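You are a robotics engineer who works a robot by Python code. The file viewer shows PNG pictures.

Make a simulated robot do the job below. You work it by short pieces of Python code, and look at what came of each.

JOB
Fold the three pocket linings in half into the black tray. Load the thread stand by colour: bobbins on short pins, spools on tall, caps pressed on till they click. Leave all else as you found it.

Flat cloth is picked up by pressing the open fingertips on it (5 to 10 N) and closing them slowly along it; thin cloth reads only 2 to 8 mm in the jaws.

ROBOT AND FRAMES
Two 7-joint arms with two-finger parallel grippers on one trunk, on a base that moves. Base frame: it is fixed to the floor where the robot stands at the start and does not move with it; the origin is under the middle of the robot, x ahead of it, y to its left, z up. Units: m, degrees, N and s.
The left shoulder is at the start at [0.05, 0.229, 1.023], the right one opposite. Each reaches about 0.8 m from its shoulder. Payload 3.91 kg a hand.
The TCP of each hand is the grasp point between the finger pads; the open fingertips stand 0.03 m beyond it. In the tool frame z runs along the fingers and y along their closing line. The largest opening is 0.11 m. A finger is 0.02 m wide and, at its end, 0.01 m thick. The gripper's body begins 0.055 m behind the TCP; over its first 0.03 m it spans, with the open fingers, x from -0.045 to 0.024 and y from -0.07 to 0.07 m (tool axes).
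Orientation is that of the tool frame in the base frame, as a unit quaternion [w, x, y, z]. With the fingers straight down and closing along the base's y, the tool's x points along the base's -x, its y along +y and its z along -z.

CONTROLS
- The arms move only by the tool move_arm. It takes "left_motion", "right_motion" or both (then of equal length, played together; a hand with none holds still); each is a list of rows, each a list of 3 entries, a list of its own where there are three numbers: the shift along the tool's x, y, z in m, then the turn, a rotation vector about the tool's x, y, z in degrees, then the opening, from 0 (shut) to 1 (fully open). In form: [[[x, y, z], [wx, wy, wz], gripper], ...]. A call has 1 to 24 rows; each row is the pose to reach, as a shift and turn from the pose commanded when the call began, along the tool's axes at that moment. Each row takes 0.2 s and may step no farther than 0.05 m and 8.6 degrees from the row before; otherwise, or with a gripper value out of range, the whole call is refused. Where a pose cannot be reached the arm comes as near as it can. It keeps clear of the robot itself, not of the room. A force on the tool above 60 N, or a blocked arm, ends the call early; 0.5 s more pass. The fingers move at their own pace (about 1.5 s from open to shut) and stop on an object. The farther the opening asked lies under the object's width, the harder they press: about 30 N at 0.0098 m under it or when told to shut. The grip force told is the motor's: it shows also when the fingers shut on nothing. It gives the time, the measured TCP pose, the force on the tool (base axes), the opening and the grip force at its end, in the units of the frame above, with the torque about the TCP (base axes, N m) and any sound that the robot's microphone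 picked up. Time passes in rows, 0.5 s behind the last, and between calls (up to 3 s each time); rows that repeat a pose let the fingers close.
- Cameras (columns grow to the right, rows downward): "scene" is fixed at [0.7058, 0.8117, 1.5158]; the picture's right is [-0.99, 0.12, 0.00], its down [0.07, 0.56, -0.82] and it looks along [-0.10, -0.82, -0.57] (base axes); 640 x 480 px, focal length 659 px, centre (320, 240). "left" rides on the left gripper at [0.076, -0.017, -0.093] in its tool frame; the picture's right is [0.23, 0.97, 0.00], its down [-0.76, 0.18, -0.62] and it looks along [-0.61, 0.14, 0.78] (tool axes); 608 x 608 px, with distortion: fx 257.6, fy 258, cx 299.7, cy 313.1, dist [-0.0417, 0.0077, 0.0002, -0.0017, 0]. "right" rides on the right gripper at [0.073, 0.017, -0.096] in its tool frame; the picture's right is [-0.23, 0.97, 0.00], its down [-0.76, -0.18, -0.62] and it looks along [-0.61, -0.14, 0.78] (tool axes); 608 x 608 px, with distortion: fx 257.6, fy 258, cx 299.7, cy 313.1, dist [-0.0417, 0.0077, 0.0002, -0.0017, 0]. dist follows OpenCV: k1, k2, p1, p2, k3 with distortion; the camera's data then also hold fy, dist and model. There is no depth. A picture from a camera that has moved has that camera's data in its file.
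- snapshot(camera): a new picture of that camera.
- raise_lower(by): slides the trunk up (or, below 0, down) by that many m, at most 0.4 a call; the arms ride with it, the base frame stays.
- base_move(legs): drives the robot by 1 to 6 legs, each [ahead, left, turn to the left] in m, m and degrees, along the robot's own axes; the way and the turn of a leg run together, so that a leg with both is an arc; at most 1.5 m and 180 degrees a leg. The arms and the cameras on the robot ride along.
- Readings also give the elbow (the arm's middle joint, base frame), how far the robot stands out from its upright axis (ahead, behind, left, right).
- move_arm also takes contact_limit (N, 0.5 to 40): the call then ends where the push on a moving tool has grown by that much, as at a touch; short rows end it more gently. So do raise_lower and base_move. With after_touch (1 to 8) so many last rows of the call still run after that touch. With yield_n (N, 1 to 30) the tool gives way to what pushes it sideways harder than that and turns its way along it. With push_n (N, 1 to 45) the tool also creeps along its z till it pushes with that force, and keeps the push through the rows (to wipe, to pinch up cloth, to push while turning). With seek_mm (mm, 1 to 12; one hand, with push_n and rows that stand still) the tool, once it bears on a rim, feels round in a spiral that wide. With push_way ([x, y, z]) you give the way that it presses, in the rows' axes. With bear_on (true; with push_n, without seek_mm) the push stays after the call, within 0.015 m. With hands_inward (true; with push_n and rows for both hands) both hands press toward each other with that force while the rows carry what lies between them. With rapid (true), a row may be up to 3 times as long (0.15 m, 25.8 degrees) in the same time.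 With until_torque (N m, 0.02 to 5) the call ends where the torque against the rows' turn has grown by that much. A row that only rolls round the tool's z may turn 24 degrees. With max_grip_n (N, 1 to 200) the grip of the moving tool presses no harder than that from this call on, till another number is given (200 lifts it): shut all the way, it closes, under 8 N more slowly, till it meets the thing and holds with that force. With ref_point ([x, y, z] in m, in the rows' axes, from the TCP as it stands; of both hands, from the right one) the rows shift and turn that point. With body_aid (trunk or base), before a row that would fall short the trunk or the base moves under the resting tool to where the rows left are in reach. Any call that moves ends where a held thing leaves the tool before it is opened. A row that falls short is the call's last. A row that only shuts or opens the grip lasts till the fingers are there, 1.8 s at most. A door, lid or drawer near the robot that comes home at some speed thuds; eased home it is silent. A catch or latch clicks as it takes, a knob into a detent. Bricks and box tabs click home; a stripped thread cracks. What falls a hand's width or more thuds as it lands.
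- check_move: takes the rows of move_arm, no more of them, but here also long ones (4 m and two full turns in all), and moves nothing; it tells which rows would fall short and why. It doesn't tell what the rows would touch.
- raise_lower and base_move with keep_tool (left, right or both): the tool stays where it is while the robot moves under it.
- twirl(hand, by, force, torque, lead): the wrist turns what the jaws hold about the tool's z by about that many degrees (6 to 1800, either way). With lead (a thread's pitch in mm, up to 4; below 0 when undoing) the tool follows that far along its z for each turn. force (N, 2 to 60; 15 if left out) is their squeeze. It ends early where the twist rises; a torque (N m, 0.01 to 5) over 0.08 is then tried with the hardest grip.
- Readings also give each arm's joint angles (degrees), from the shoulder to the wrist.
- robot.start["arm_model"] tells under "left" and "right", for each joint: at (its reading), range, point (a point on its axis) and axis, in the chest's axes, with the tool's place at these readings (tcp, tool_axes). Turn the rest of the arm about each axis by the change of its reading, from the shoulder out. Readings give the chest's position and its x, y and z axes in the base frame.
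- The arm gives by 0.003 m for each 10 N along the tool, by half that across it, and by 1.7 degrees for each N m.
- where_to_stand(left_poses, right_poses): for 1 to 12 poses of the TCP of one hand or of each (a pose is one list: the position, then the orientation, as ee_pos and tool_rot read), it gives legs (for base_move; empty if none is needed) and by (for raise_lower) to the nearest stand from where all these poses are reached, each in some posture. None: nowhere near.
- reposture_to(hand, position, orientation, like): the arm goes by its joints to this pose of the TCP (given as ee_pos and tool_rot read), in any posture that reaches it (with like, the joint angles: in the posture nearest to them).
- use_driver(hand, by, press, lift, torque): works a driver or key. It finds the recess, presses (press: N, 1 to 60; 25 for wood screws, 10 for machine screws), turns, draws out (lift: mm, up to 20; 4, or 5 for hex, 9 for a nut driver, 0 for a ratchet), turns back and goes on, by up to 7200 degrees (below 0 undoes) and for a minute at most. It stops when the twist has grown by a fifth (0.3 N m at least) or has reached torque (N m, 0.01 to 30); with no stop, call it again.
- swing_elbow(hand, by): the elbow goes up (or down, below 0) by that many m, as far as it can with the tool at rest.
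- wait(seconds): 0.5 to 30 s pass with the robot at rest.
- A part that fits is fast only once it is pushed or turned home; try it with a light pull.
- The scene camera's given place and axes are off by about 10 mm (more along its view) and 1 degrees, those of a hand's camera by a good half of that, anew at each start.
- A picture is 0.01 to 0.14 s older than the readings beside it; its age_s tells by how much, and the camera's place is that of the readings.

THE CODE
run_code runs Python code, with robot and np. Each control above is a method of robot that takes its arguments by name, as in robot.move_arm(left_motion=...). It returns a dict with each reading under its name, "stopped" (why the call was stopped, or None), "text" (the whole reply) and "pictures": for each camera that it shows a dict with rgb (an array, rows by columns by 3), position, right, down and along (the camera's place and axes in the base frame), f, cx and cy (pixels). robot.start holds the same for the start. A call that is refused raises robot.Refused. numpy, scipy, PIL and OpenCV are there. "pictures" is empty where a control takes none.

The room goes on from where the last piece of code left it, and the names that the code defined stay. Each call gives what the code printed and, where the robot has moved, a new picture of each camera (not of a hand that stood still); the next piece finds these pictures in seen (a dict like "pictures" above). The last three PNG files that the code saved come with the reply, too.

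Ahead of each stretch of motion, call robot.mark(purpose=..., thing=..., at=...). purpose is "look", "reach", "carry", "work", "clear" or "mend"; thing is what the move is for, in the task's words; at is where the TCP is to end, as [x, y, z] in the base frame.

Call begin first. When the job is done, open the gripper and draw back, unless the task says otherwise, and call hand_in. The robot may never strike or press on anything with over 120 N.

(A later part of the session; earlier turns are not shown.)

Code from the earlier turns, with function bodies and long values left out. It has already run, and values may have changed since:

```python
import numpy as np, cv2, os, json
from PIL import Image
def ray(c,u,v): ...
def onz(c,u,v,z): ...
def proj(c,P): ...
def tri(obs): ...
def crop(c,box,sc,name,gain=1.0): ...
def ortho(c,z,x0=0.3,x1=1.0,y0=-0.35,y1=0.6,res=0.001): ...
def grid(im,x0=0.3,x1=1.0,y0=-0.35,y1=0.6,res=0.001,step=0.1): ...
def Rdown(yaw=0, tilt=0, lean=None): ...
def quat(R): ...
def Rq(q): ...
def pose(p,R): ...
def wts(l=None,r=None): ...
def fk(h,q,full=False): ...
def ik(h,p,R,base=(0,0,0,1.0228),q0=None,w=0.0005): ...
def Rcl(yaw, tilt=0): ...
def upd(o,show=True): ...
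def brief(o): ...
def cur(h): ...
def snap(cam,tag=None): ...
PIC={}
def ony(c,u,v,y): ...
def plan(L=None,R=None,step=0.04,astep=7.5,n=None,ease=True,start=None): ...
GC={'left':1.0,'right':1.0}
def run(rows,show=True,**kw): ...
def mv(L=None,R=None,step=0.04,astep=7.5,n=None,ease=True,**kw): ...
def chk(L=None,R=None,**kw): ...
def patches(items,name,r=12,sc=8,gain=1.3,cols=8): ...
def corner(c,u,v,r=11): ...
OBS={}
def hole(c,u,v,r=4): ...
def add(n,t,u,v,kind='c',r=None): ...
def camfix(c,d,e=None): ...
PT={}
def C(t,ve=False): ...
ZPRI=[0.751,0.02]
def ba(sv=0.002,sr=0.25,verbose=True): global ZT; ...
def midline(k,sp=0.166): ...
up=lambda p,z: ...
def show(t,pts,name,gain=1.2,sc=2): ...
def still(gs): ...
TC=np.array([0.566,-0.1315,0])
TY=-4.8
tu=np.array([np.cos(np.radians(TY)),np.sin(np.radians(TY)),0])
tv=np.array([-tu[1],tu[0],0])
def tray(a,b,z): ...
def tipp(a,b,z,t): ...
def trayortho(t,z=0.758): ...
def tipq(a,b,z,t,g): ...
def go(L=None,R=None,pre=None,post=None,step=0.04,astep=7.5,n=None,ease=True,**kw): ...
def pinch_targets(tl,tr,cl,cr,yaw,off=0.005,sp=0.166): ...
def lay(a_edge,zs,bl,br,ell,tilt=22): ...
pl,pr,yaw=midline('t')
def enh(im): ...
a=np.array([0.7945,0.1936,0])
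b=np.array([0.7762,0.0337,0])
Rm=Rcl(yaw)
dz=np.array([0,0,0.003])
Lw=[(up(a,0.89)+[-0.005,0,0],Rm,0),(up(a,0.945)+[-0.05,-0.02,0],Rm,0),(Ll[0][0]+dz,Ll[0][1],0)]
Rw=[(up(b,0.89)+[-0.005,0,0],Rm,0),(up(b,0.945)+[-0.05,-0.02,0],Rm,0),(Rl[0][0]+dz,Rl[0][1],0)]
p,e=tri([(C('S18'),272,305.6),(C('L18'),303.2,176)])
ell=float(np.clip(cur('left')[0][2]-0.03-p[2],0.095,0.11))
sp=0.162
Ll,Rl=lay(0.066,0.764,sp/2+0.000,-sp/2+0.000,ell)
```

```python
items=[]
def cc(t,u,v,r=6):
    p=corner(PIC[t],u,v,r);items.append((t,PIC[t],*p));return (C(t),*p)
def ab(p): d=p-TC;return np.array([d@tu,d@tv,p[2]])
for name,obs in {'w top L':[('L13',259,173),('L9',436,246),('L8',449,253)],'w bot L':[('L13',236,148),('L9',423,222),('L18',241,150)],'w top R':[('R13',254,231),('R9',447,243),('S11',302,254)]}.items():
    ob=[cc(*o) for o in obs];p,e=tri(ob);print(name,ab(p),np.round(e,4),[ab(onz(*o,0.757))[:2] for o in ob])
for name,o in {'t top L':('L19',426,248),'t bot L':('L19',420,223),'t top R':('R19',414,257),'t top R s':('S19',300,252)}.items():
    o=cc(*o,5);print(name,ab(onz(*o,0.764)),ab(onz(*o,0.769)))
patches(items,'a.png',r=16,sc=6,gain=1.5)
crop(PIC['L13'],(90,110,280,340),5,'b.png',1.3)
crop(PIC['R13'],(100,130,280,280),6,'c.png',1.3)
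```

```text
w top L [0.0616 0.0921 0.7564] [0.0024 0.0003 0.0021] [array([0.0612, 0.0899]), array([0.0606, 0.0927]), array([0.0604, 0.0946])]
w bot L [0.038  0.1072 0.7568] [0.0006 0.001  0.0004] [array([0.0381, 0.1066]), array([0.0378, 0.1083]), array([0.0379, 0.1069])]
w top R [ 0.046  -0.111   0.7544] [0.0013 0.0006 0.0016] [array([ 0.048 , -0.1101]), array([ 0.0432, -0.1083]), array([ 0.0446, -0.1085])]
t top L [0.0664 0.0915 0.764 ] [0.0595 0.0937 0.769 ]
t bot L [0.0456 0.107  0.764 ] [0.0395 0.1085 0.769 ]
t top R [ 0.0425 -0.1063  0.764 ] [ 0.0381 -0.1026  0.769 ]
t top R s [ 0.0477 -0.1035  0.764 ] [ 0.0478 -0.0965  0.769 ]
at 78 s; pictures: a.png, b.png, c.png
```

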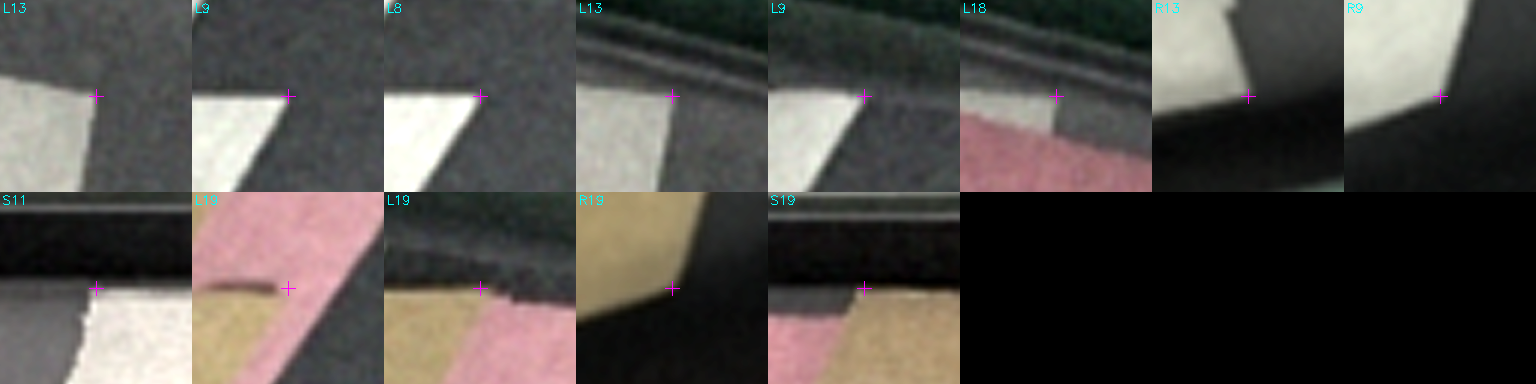

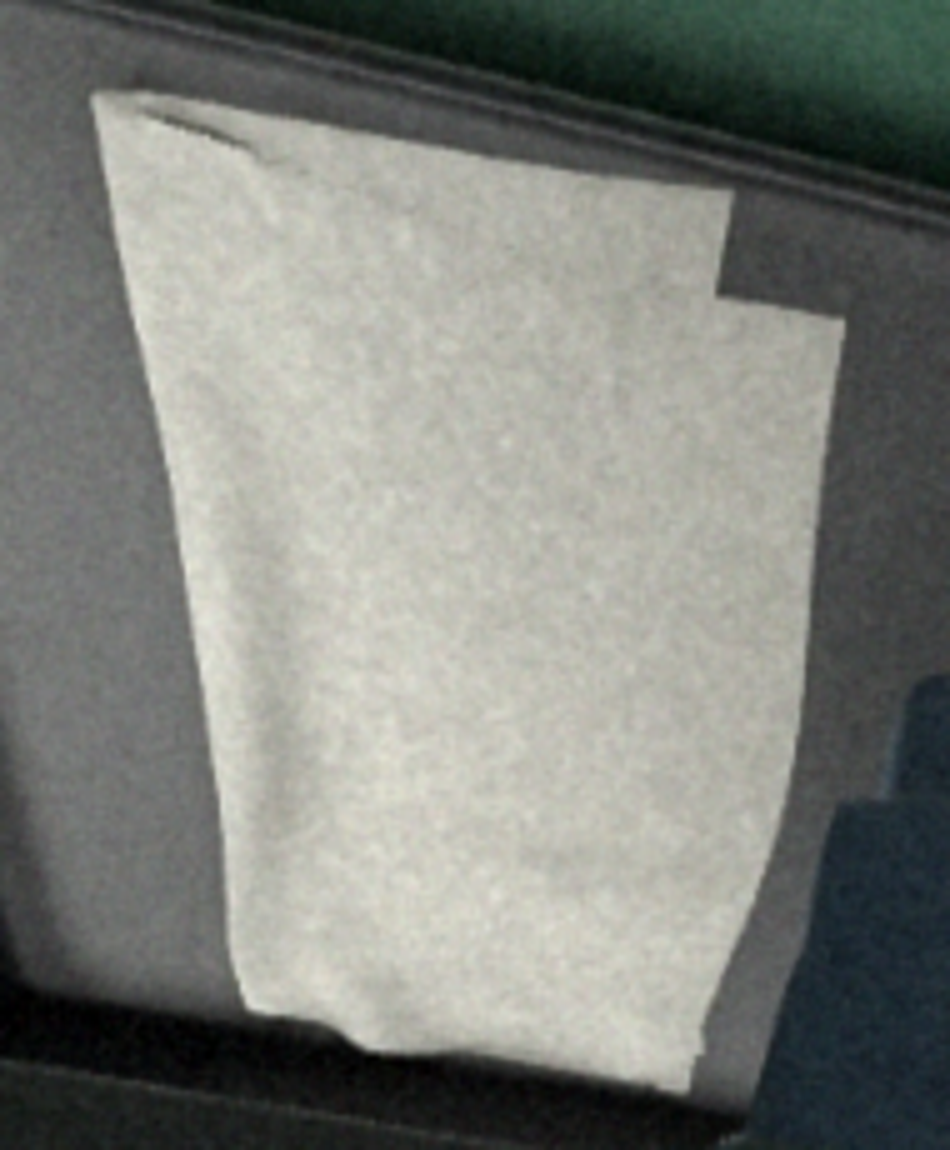

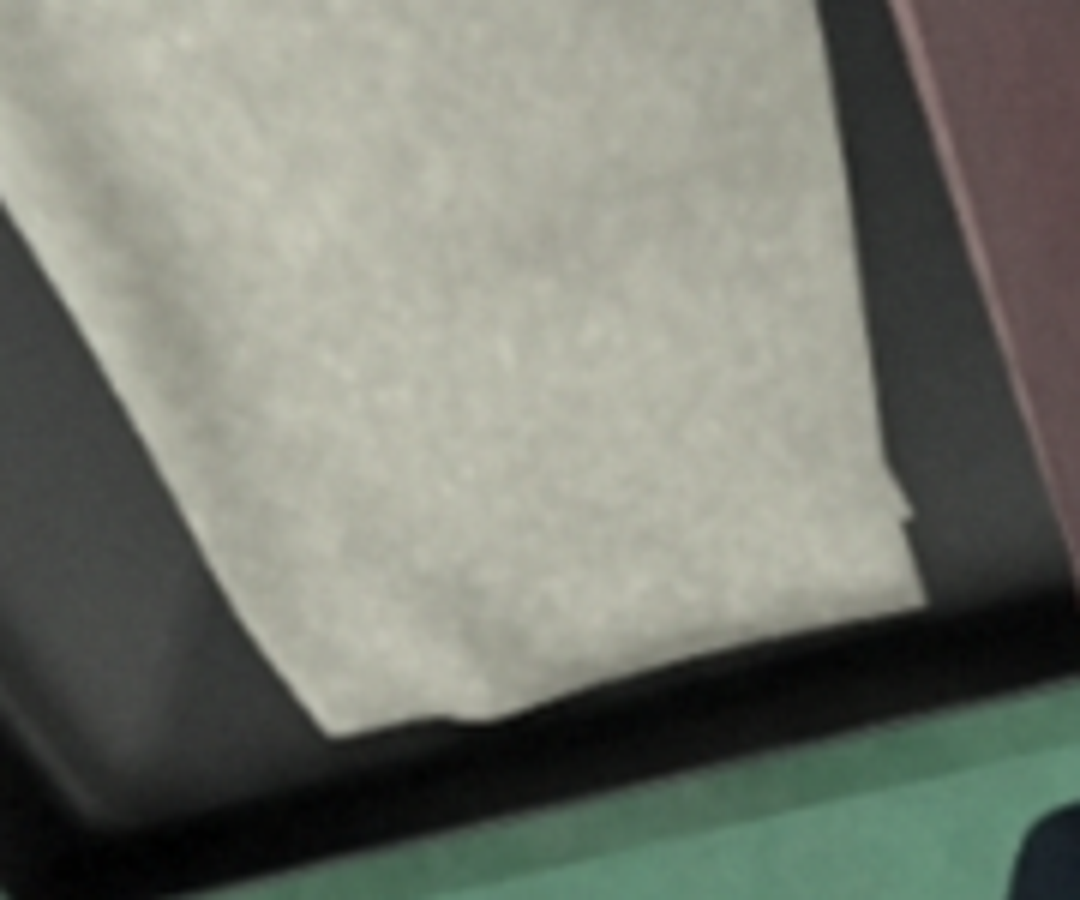

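```python
crop(PIC['L18'],(330,150,520,385),6,'a.png',1.5)
crop(PIC['R13'],(380,0,608,220),6,'b.png',1.2)
crop(PIC['L19'],(410,195,608,400),6,'c.png',1.5)
```

```text
at 78 s; pictures: a.png, b.png, c.png
```

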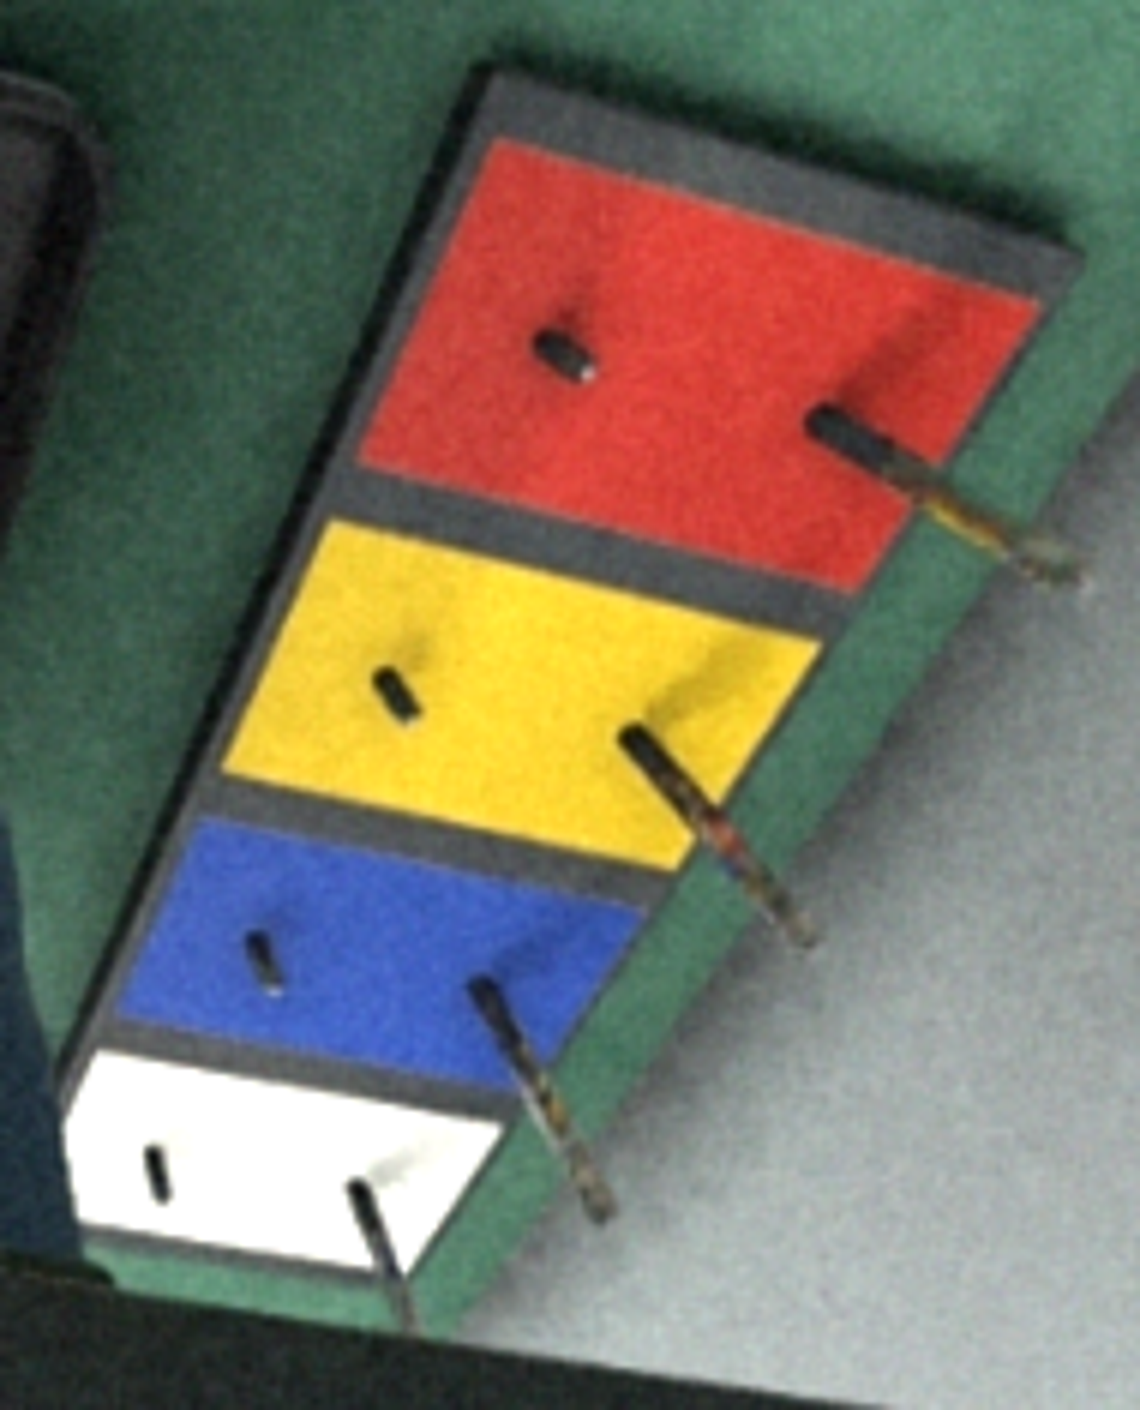

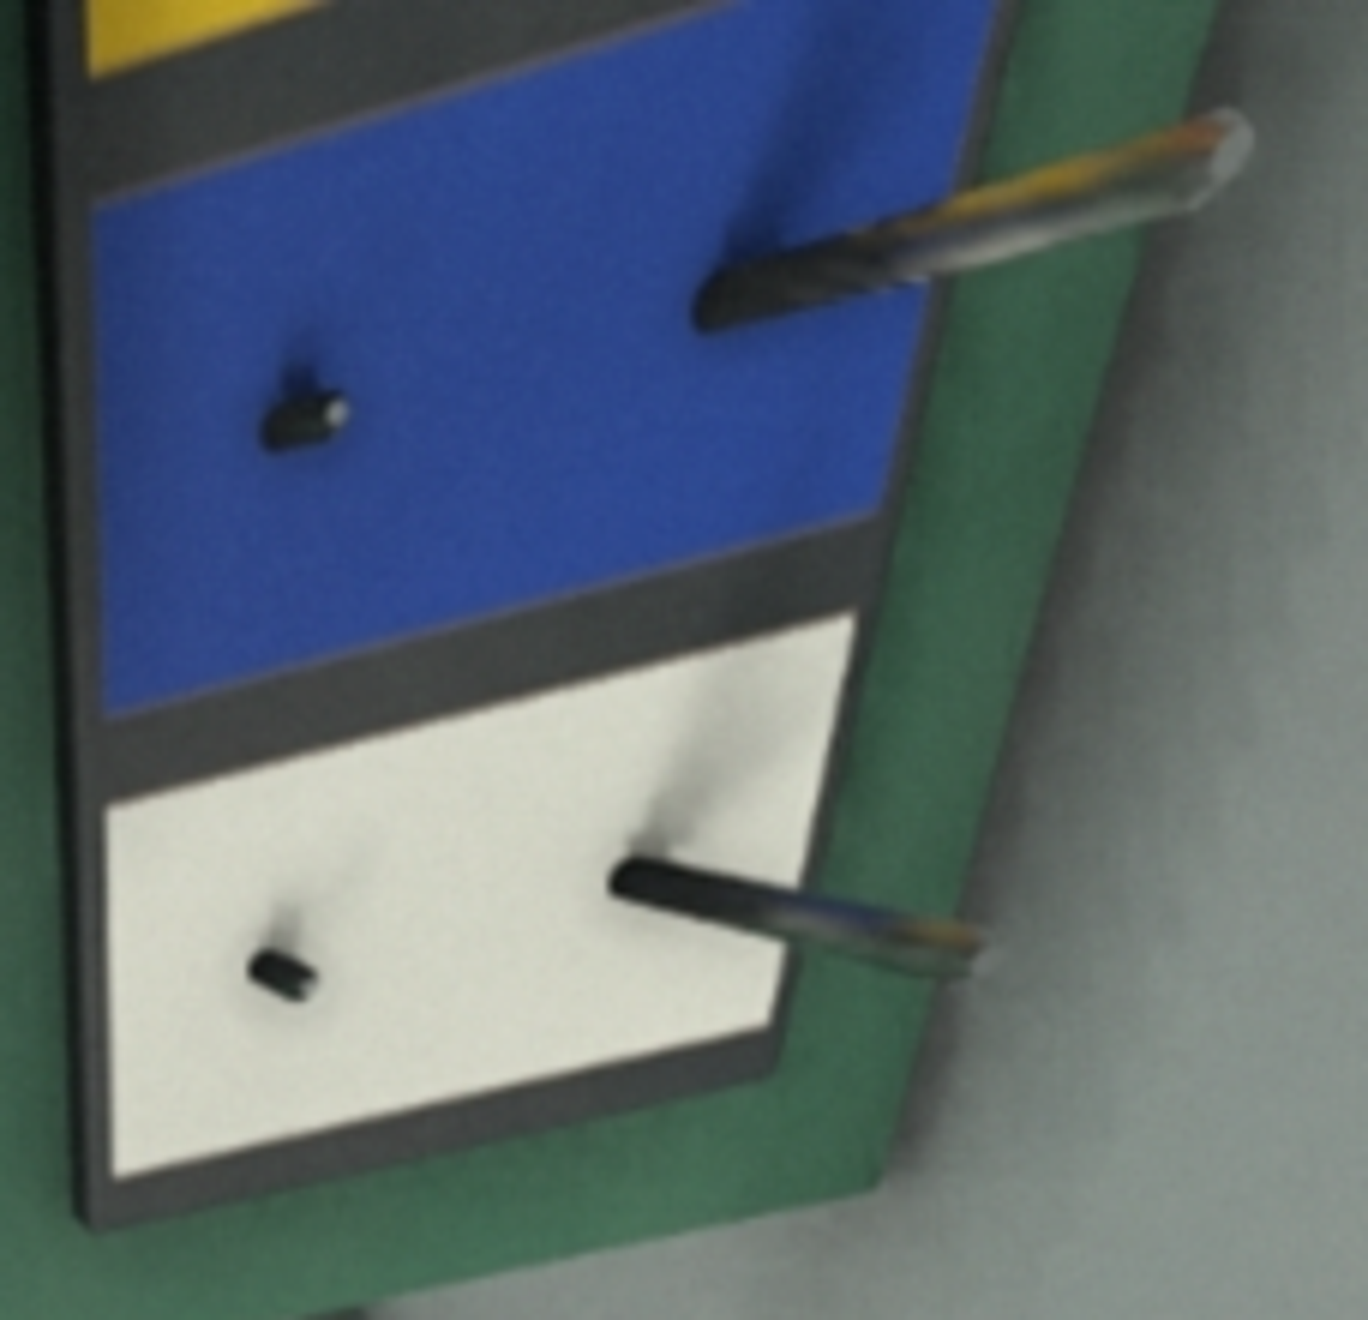

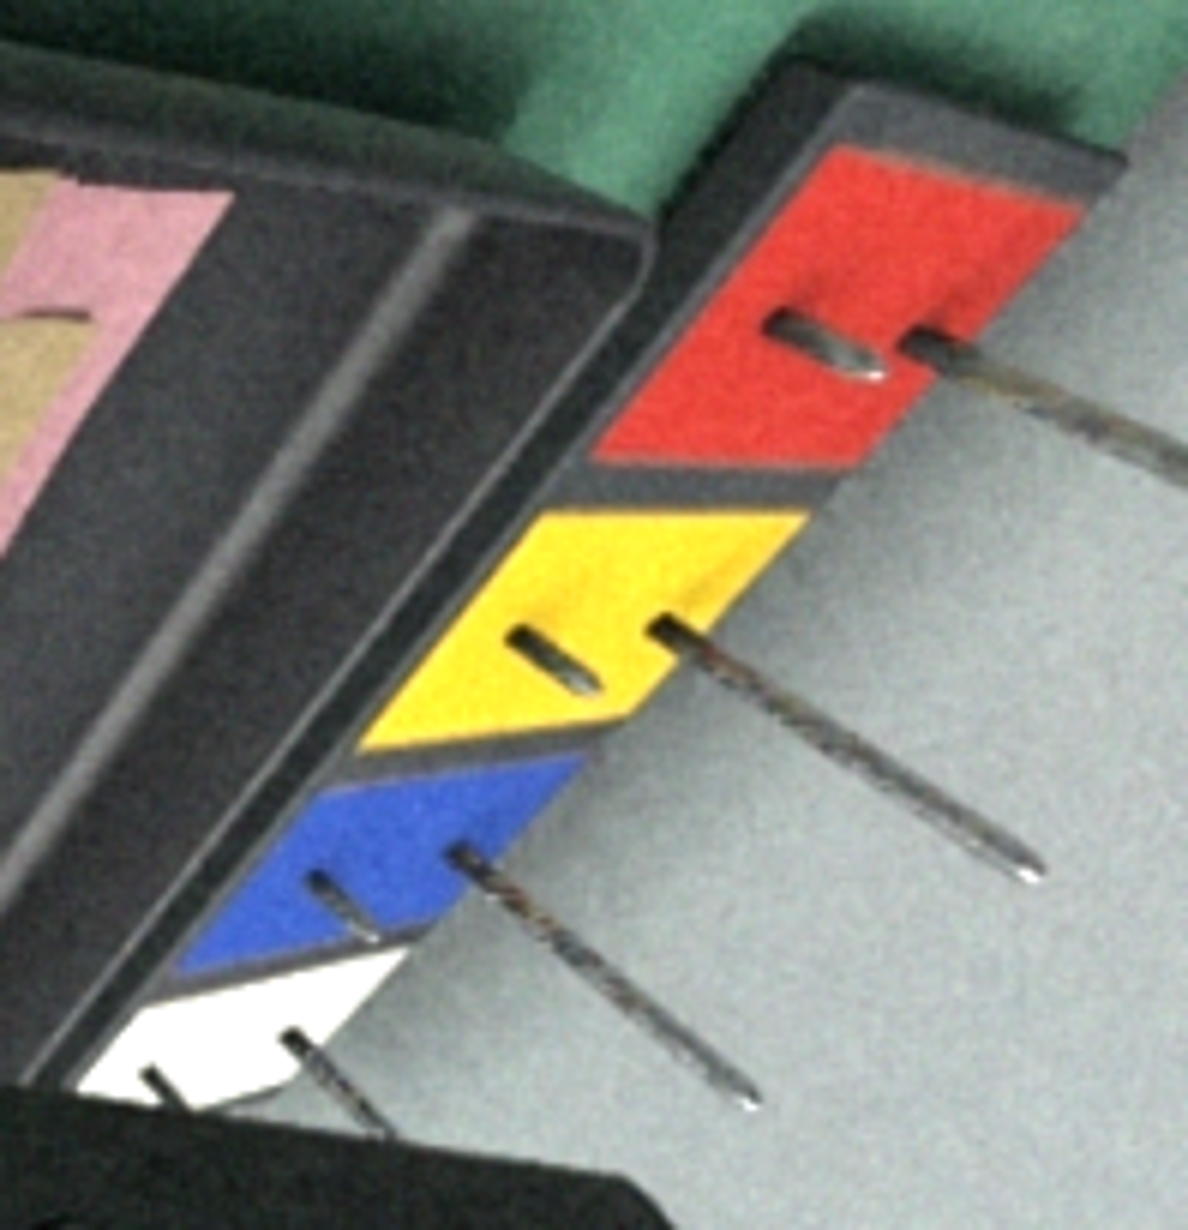

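```python
items=[]
def addz(t,org,sc,d,kind='c',r=6):
    for n,(X,Y) in d.items(): add(n,t,org[0]+(X+0.5)/sc-0.5,org[1]+(Y+0.5)/sc-0.5,kind,r)
addz('L18',(330,150),6,{'sR_nl':(497,137),'sR_fl':(1042,301),'sR_nr':(356,463),'sR_fr':(853,594),'sY_nl':(330,519),'sY_fl':(823,644),'sY_nr':(222,771),'sY_fr':(675,871),'sW_nl':(98,1049),'sW_fl':(505,1124)},r=5)
addz('R13',(380,0),6,{'sY_nr':(88,80),'sW_nl':(105,806),'sW_fl':(857,610),'sW_nr':(112,1180),'sW_fr':(770,1024)},r=6)
addz('L19',(410,195),6,{'sY_nl':(541,512),'sY_fl':(812,513),'sY_nr':(355,753),'sR_nr':(590,461)},r=5)
addz('L18',(330,150),6,{'sRsb':(550,345),'PRs':(588,374),'sRtb':(825,422),'sYsb':(387,680),'PYs':(413,718),'sYtb':(633,738),'PYt':(812,942),'sBsb':(258,943),'PBs':(276,990),'sBtb':(483,990),'PBt':(603,1215),'sWsb':(154,1155),'PWs':(164,1200),'sWtb':(358,1191)},'m')
addz('R13',(380,0),6,{'sBsb':(281,430),'PBs':(337,410),'sBtb':(718,305),'PBt':(1233,145),'sWsb':(266,966),'PWs':(308,988),'sWtb':(629,877)},'m')
addz('L19',(410,195),6,{'sRsb':(778,321),'PRs':(877,374),'sRtb':(914,340),'sYsb':(517,635),'PYs':(598,692),'sYtb':(660,624),'PYt':(1036,877),'sBsb':(316,879),'PBs':(375,939),'sBtb':(456,852),'PBt':(753,1104)},'m')
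patches(items[:19],'a.png',r=10,sc=8,cols=10)
for n in list(OBS):
    if n[0]=='s' and n[-1]=='b' and len(n)==4: OBS[n[:2]+'_'+n[2:]]=OBS.pop(n)
items=[]
add('boW','L2',415.6,278.2,'m');add('spR','L2',331.5,304,'h');add('boR','L2',346,334.3,'h',3);add('boY','L6',492,150,'h',6);add('boB','L6',544,24,'h',7);add('boY','L16',30,15,'h',14)
patches(items,'b.png',r=16,sc=6)
PT['spR']=onz(C('L2'),*OBS['spR']['L2'],0.8065);PT['boR']=onz(C('L2'),*OBS['boR']['L2'],0.763)
keep={n:OBS.pop(n) for n in('spR','boR')}
ZPRI[:]=[0.752,0.001]
ba()
for n in PT:
    if n[0] in 'sPb': print(n,PT[n])
```

```text
L0 rms 0.12 worst p_nr 0.2 [ 0.8413  1.2909  0.1085  0.0906 -0.0457  0.108 ]
L1 rms 0.16 worst t_nr 0.3 [ 0.9302  0.8529 -0.6742  0.2236 -0.1006  0.1384]
L11 rms 0.04 worst p_fl 0.1 [-2.5862 -1.3373 -0.16   -0.0202  0.0503 -0.1163]
L16 rms 0.06 worst t_nl 0.1 [-0.692   2.4922 -0.2832  0.1565  0.1637 -0.1336]
L18 rms 0.26 worst PBt 1.1 [2.6561 2.1646 0.6091 0.5245 0.058  0.3021]
L19 rms 0.30 worst sB_sb 0.8 [ 0.2032  2.4128 -0.1271  0.0542  0.1172  0.0187]
L2 rms 0.20 worst t_nl 0.4 [-0.1913  0.1643 -1.0482  0.0587 -0.155   0.1385]
L3 rms 0.08 worst t_nl 0.2 [-0.241   0.7792 -0.6919 -0.0433  0.0334 -0.1484]
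L4 rms 0.13 worst t_nl 0.2 [-0.9622  1.1427 -0.143   0.0467  0.029  -0.1365]
L6 rms 0.03 worst boY 0.1 [-0.2866  0.3452 -0.5994  0.0013  0.0411  0.0171]
R0 rms 0.03 worst spB 0.0 [ 1.4442 -1.0332  0.7667  0.0329 -0.0603 -0.07  ]
R1 rms 0.14 worst w_fl 0.2 [ 0.9333 -0.8376  0.235  -0.0576 -0.0754 -0.1857]
R11 rms 0.04 worst p_fr 0.1 [ 0.8612 -1.47    0.6999 -0.0208 -0.0535 -0.0787]
R13 rms 0.18 worst sB_tb 0.4 [-2.6458 -1.7047  0.2221  0.0403 -0.2559 -0.056 ]
R16 rms 0.03 worst t_nr 0.1 [-1.6197 -3.9359  0.928  -0.0461  0.0672  0.0208]
R2 rms 0.18 worst sY_nr 0.4 [ 0.5839 -2.3572  1.4474 -0.1568 -0.011  -0.1421]
R3 rms 0.08 worst w_fr 0.1 [ 0.2241  0.887   1.1751  0.0106 -0.0724 -0.0771]
R4 rms 0.01 worst w_fr 0.0 [ 0.5946 -0.3821  1.2147 -0.0106 -0.0186  0.0091]
S0 rms 0.12 worst sY_nr 0.3 
left [ 2.9566 11.2089 12.0781  0.844   0.1053  0.09  ]
right [ 3.2023 -4.3409 15.5637 -0.8156 -0.276   0.524 ]
scene [ 8.3008 -1.506  -0.9828 -0.0483  0.0071 -0.9492]
ZT 0.7510304702616752
sW_nr [ 0.7527 -0.2575  0.7648]
sW_nl [ 0.7569 -0.206   0.7647]
sW_fl [ 0.8577 -0.2145  0.7647]
sY_nr [ 0.7633 -0.1329  0.7646]
sY_nl [ 0.7675 -0.0814  0.7644]
sY_fl [ 0.8684 -0.0896  0.7646]
spB [ 0.389  -0.1447  0.8068]
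spY [0.8224 0.2598 0.8061]
boY [0.6883 0.2828 0.7613]
boB [0.683  0.3613 0.7617]
spR [0.7616 0.3082 0.8065]
boR [0.8518 0.3737 0.763 ]
boW [0.7028 0.4377 0.7624]
spW [0.7593 0.381  0.8075]
sR_nl [ 0.7725 -0.0188  0.7648]
sR_fl [ 0.874  -0.0269  0.7648]
sR_nr [ 0.766  -0.069   0.7648]
sR_fr [ 0.8694 -0.0788  0.7648]
sY_fr [ 0.8643 -0.1414  0.7648]
sW_fr [ 0.8535 -0.2662  0.7648]
PRs [ 0.7945 -0.0468  0.7809]
PYs [ 0.7885 -0.1088  0.7816]
PYt [ 0.8396 -0.1126  0.8357]
PBs [ 0.7829 -0.1713  0.7821]
PBt [ 0.8352 -0.1752  0.8354]
PWs [ 0.7778 -0.2341  0.7807]
sR_sb [ 0.7945 -0.0464  0.7648]
sR_tb [ 0.8475 -0.0508  0.7648]
sY_sb [ 0.7891 -0.1093  0.7648]
sY_tb [ 0.8416 -0.1135  0.7649]
sB_sb [ 0.7832 -0.1717  0.765 ]
sB_tb [ 0.8358 -0.1763  0.7649]
sW_sb [ 0.7781 -0.234   0.7648]
sW_tb [ 0.8305 -0.2385  0.7648]
at 78 s; pictures: a.png, b.png
```

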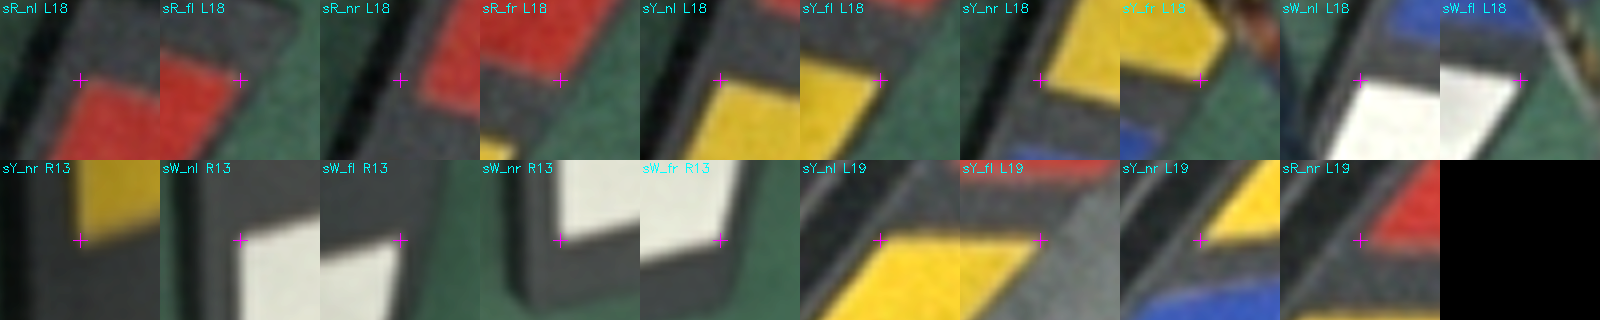

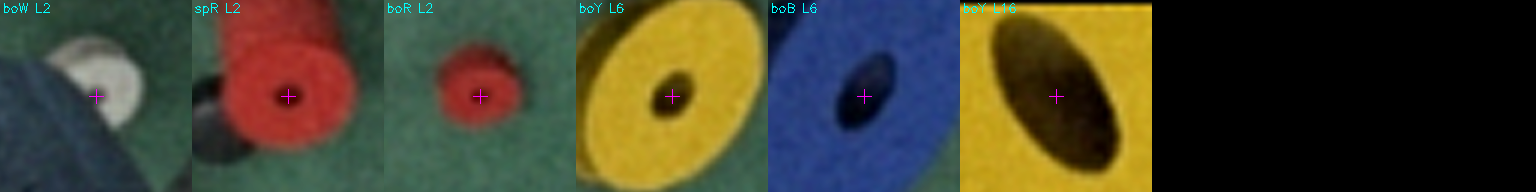

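```python
c=C('L2',True)
CAP=[onz(c,u,v,0.760) for u,v in[(295.5,284),(321,308.3),(280,331.6),(320,332.5)]];print(np.array(CAP))
Image.fromarray(np.hstack([grid(np.clip(ortho(C(t,True),0.762,0.66,0.92,0.20,0.46,0.0004)*g,0,255).astype(np.uint8),0.66,0.92,0.20,0.46,0.0004,0.05) for t,g in(('L2',1.4),('L16',1.7))])).save('a.png')
def Rt(yaw,tilt): return Rdown(yaw,tilt)
TG={'pinWt':([0.8305,-0.2385,0.885],-25),'pinWs':([0.778,-0.234,0.797],-25),'pinRs':([0.7945,-0.046,0.797],-10),'boR':([0.852,0.374,0.783],15),'boW':([0.703,0.438,0.783],15),'cap':([0.87,0.31,0.783],15),'spB':([0.389,-0.145,0.825],-60)}
for base in [(0.15,0.03,-55,1.08),(0.16,0.0,-45,1.08),(0.18,-0.03,-35,1.08),(0.15,0.03,-55,1.124)]:
    print(base)
    for k,(p,yw) in TG.items():
        out=[]
        for tl in(0,12):
            q,e,er,el=ik('left',p,Rt(yw,tl),base,q0=[75,30,-85,70,80,-85,30],w=0.003);out.append('%s %.4f'%(np.round(q).astype(int),e))
        print('  ',k,*out)
print(wts([pose(p,Rt(yw,10)) for k,(p,yw) in TG.items() if k!='spB']))
print(wts([pose(p,Rt(yw,0)) for k,(p,yw) in TG.items() if k!='spB']))
```

```text
[[0.7673 0.2505 0.76  ]
 [0.8043 0.3071 0.76  ]
 [0.8781 0.2482 0.76  ]
 [0.8601 0.323  0.76  ]]
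(0.15, 0.03, -55, 1.08)
   pinWt [ 86  37 -81  40  83 -92  33] 0.0000 [ 84  46 -81  60  75 -84  44] 0.0000
   pinWs [ 76  43 -81  59  82 -84  46] 0.0000 [ 74  48 -82  73  71 -76  56] 0.0000
   pinRs [ 71  76 -84  87  86 -78  57] 0.0000 [ 70  80 -85  98  73 -71  67] 0.0001
   boR [  82  107 -112   56  110  -67   14] 0.0000 [  82  115 -110   70   98  -55   25] 0.0000
   boW [  83  137 -111   85   98  -65   16] 0.0001 [  82  143 -112   95   90  -51   22] 0.0001
   cap [  75  102 -105   60  109  -67   24] 0.0000 [  76  109 -105   74   96  -54   35] 0.0000
   spB [ 70  36 -86 134  73 -96  92] 0.0001 [  64   35  -84  141   57 -101   95] 0.0001
(0.16, 0.0, -45, 1.08)
   pinWt [ 87  23 -82  32  82 -92  29] 0.0001 [ 85  33 -82  55  76 -83  42] 0.0000
   pinWs [ 77  31 -82  54  81 -84  43] 0.0000 [ 75  37 -83  69  70 -77  54] 0.0000
   pinRs [ 72  64 -82  84  83 -81  55] 0.0000 [ 71  68 -83  95  71 -75  64] 0.0000
   boR [ 70  95 -99  53 110 -68  14] 0.0000 [  74  103 -103   69   99  -54   25] 0.0000
   boW [  81  125 -109   85   99  -64   17] 0.0001 [  80  131 -110   94   90  -51   23] 0.0001
   cap [ 68  91 -93  57 104 -70  24] 0.0000 [ 71  98 -97  72  94 -57  35] 0.0000
   spB [ 70  27 -87 133  73 -97  89] 0.0001 [  64   28  -87  140   56 -102   92] 0.0001
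(0.18, -0.03, -35, 1.08)
   pinWt [ 88  10 -82  27  82 -91  26] 0.0002 [ 86  22 -82  53  76 -83  40] 0.0000
   pinWs [ 78  20 -84  51  80 -85  41] 0.0000 [ 76  26 -84  67  69 -77  52] 0.0000
   pinRs [ 73  53 -82  83  81 -83  54] 0.0000 [ 71  58 -82  93  69 -77  63] 0.0000
   boR [ 66  85 -87  52 102 -72  15] 0.0000 [ 69  93 -94  67  95 -57  25] 0.0000
   boW [  77  114 -105   84   99  -64   17] 0.0000 [  77  121 -106   94   90  -51   24] 0.0001
   cap [ 67  80 -84  55  96 -74  24] 0.0000 [ 69  87 -89  71  89 -60  35] 0.0000
   spB [ 70  19 -89 132  72 -98  87] 0.0001 [  64   19  -89  139   56 -103   89] 0.0001
(0.15, 0.03, -55, 1.124)
   pinWt [ 82  36 -81  39  83 -88  32] 0.0001 [ 80  45 -81  59  75 -79  44] 0.0000
   pinWs [ 72  41 -82  55  81 -79  44] 0.0000 [ 70  46 -83  69  70 -71  56] 0.0000
   pinRs [ 67  73 -86  84  85 -72  56] 0.0000 [ 66  77 -87  94  71 -65  68] 0.0001
   boR [  79  101 -124   51  124  -58   10] 0.0001 [  82  110 -120   66  105  -46   23] 0.0001
   boW [  85  133 -120   82   99  -58   15] 0.0001 [  82  138 -121   91   91  -42   23] 0.0001
   cap [  68   97 -110   55  120  -58   20] 0.0001 [  72  104 -112   70  102  -45   34] 0.0000
   spB [ 63  36 -88 131  64 -94  89] 0.0001 [ 57  36 -88 138  47 -98  92] 0.0001
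legs: [[-0.075, -0.075, 0.0], [0.0, 0.0, -60.0]]
by: -0.1
legs: [[-0.075, -0.075, 0.0], [0.0, 0.0, -60.0]]
by: -0.1
at 78 s; pictures: scene, a.png
```

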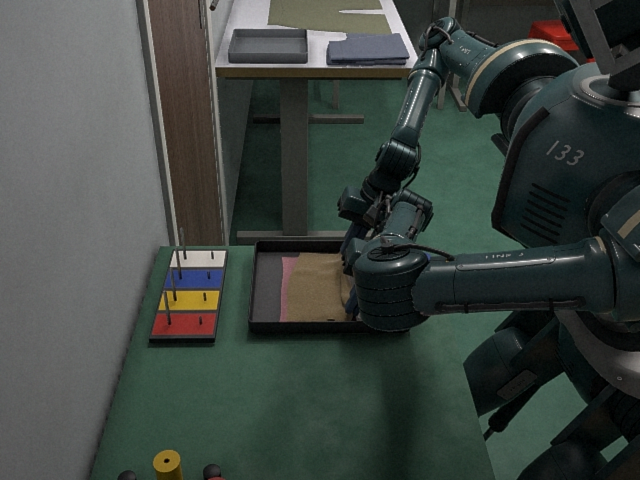

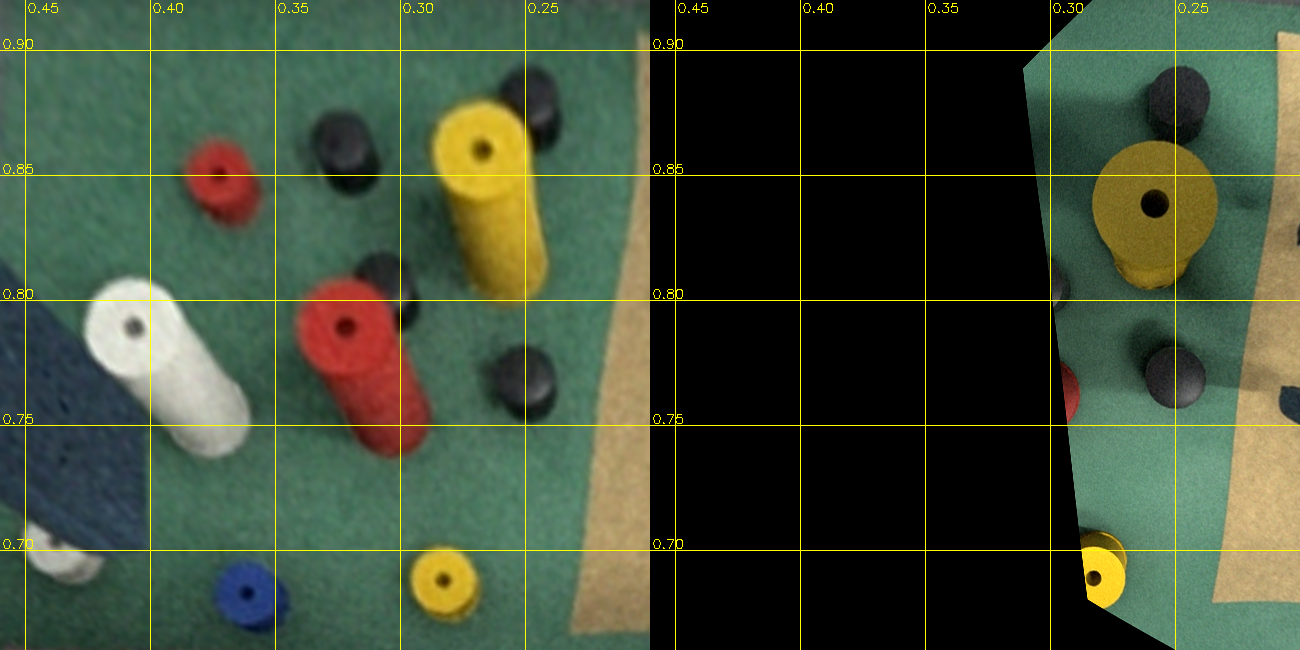

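```python
print('table far edge',onz(C('R13',True),526,198,0.751),onz(C('L16',True),489+22,265,0.751),onz(C('L16',True),600,160,0.751))
GC.update(left=0.22,right=0.22)
robot.mark(purpose='clear',thing='tan pocket lining',at=[0.56,0.0,0.88])
Lw=[tipq(-0.040,sp/2,0.805,10,0.25),(np.array([0.565,0.02,0.89]),Rcl(TY),0.35)]
Rw=[tipq(-0.040,-sp/2,0.805,10,0.25),(np.array([0.55,-0.19,0.92]),Rcl(TY),0.35)]
o=go(Lw,Rw,pre=[0.22],step=0.035,astep=6)
for k in('left','right','scene'): snap(k,k[0].upper()+'20')
robot.mark(purpose='reach',thing='yellow bobbin',at=[0.683,0.283,0.785])
o=go([(np.array([0.665,0.283,0.89]),Rt(-5,10),0.42)])
for k in('left','right','scene'): snap(k,k[0].upper()+'21')
Image.fromarray(np.hstack([trayortho(t,0.764) for t in('L20','R21','S21')])).save('a.png')
```

```text
table far edge [ 0.8859 -0.3067  0.751 ] [0.9322 0.2063 0.751 ] [0.943  0.2675 0.751 ]
t=80.7 stop=None
 l p=[0.5656 0.0202 0.8901] F=[0.1 0.3 0. ] w=0.0371 g=0.0 q=[ 82   0 -91  95  82 -90  -2]
 r p=[ 0.5507 -0.1905  0.9202] F=[-0.2 -0.5  0. ] w=0.0371 g=0.1 q=[ 74  78 -76 132 -94  91 -29] 
 base [0.2155, 0.095, 1.8] [0.2125, 0.0961, 1.125] ["left joints allow a turn about the tool's z of: [170.0, -180.0]", "right joints allow a turn about the tool's z of: [200.0, -140.0]"]
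t=83.9 stop=None
 l p=[0.6654 0.2827 0.8897] F=[-0.5 -0.2 -0.2] w=0.0460 g=0.1 q=[ 79  46 -85 110  73 -84  58]
 r p=[ 0.5506 -0.1905  0.92  ] F=[-0.3 -0.4 -0.1] w=0.0371 g=0.2 q=[ 74  78 -76 132 -94  91 -29] 
 base [0.2155, 0.095, 1.8] [0.2125, 0.096, 1.1233] ["left joints allow a turn about the tool's z of: [230.0, -120.0]"]
at 84 s; pictures: scene, right, left, a.png
```

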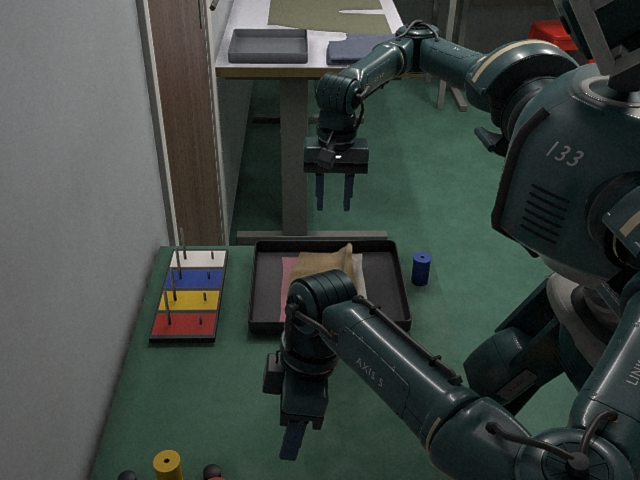

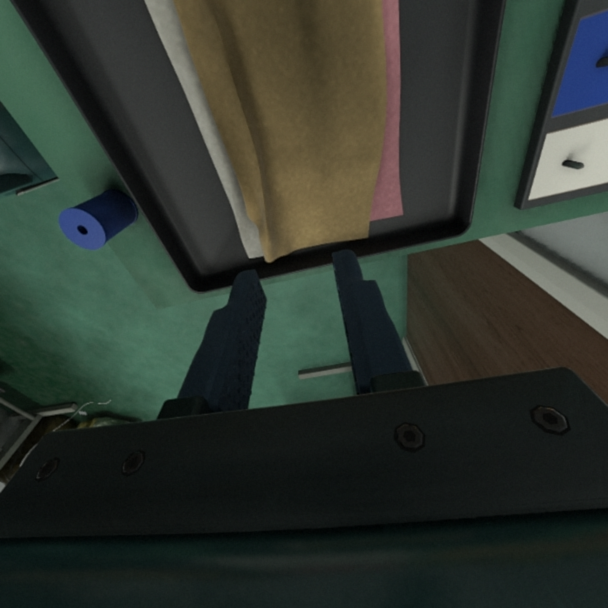

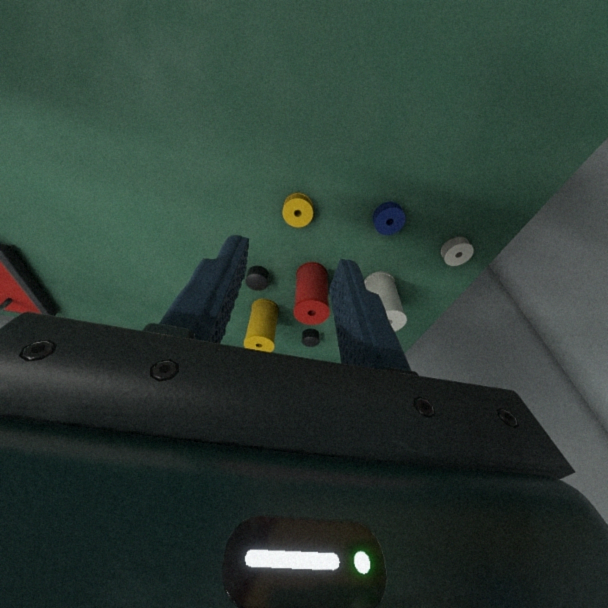

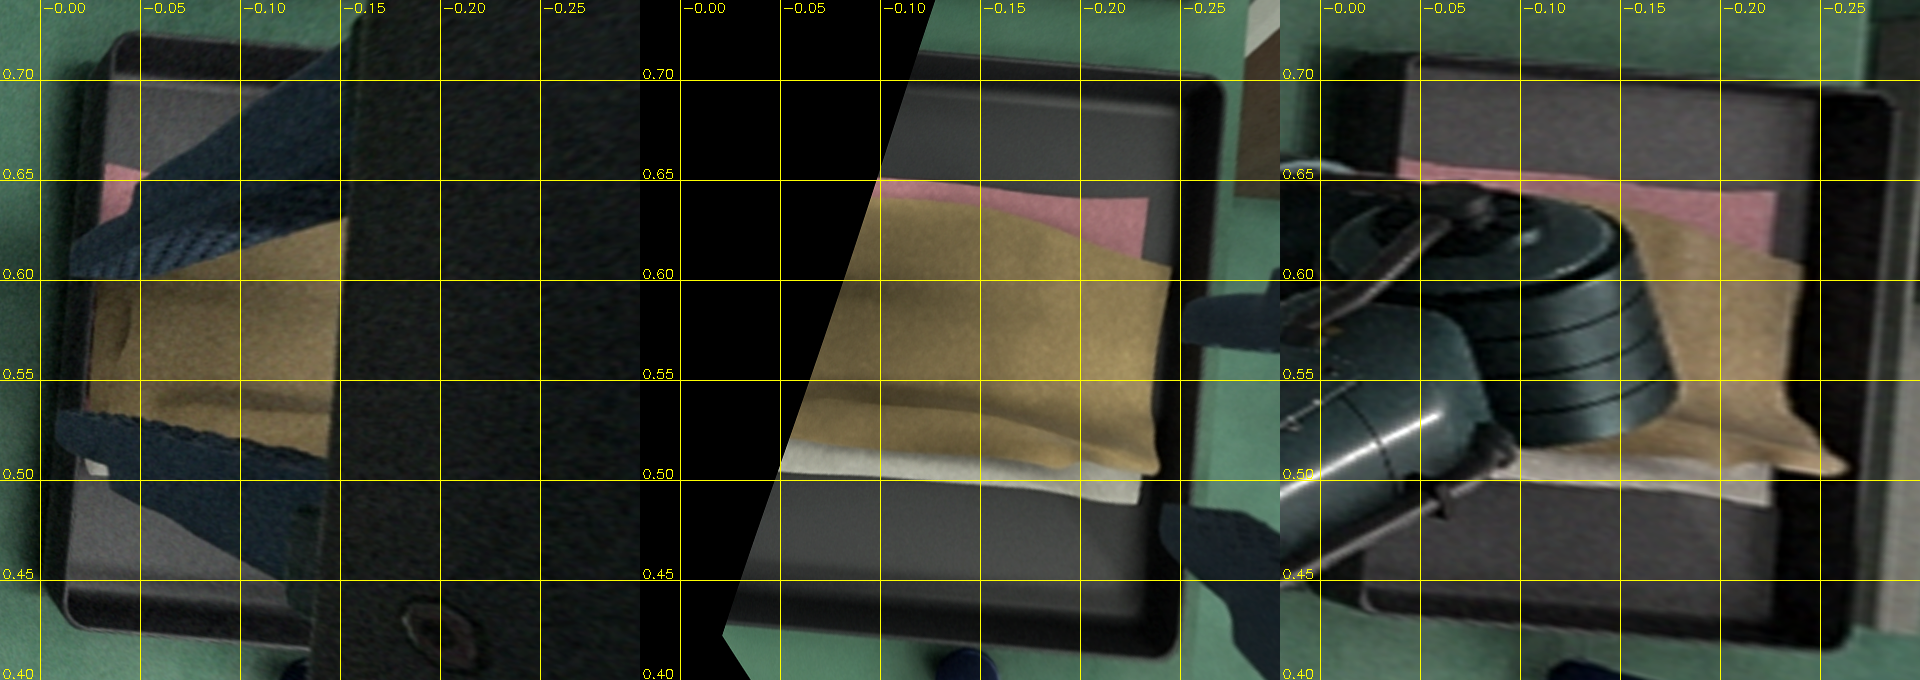

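```python
crop(PIC['R21'],(150,0,420,290),4,'a.png',1.6)
crop(PIC['S20'],(260,230,400,340),8,'b.png',1.6)
crop(PIC['S21'],(270,230,380,300),10,'c.png',1.6)
print(tri([(C('S21'),350.5,242.5),(C('R21'),268,263)]))
```

```text
(array([ 0.5102, -0.2291,  0.7872]), [0.001026041026160168, 0.0010260410261603932])
at 84 s; pictures: a.png, b.png, c.png
```

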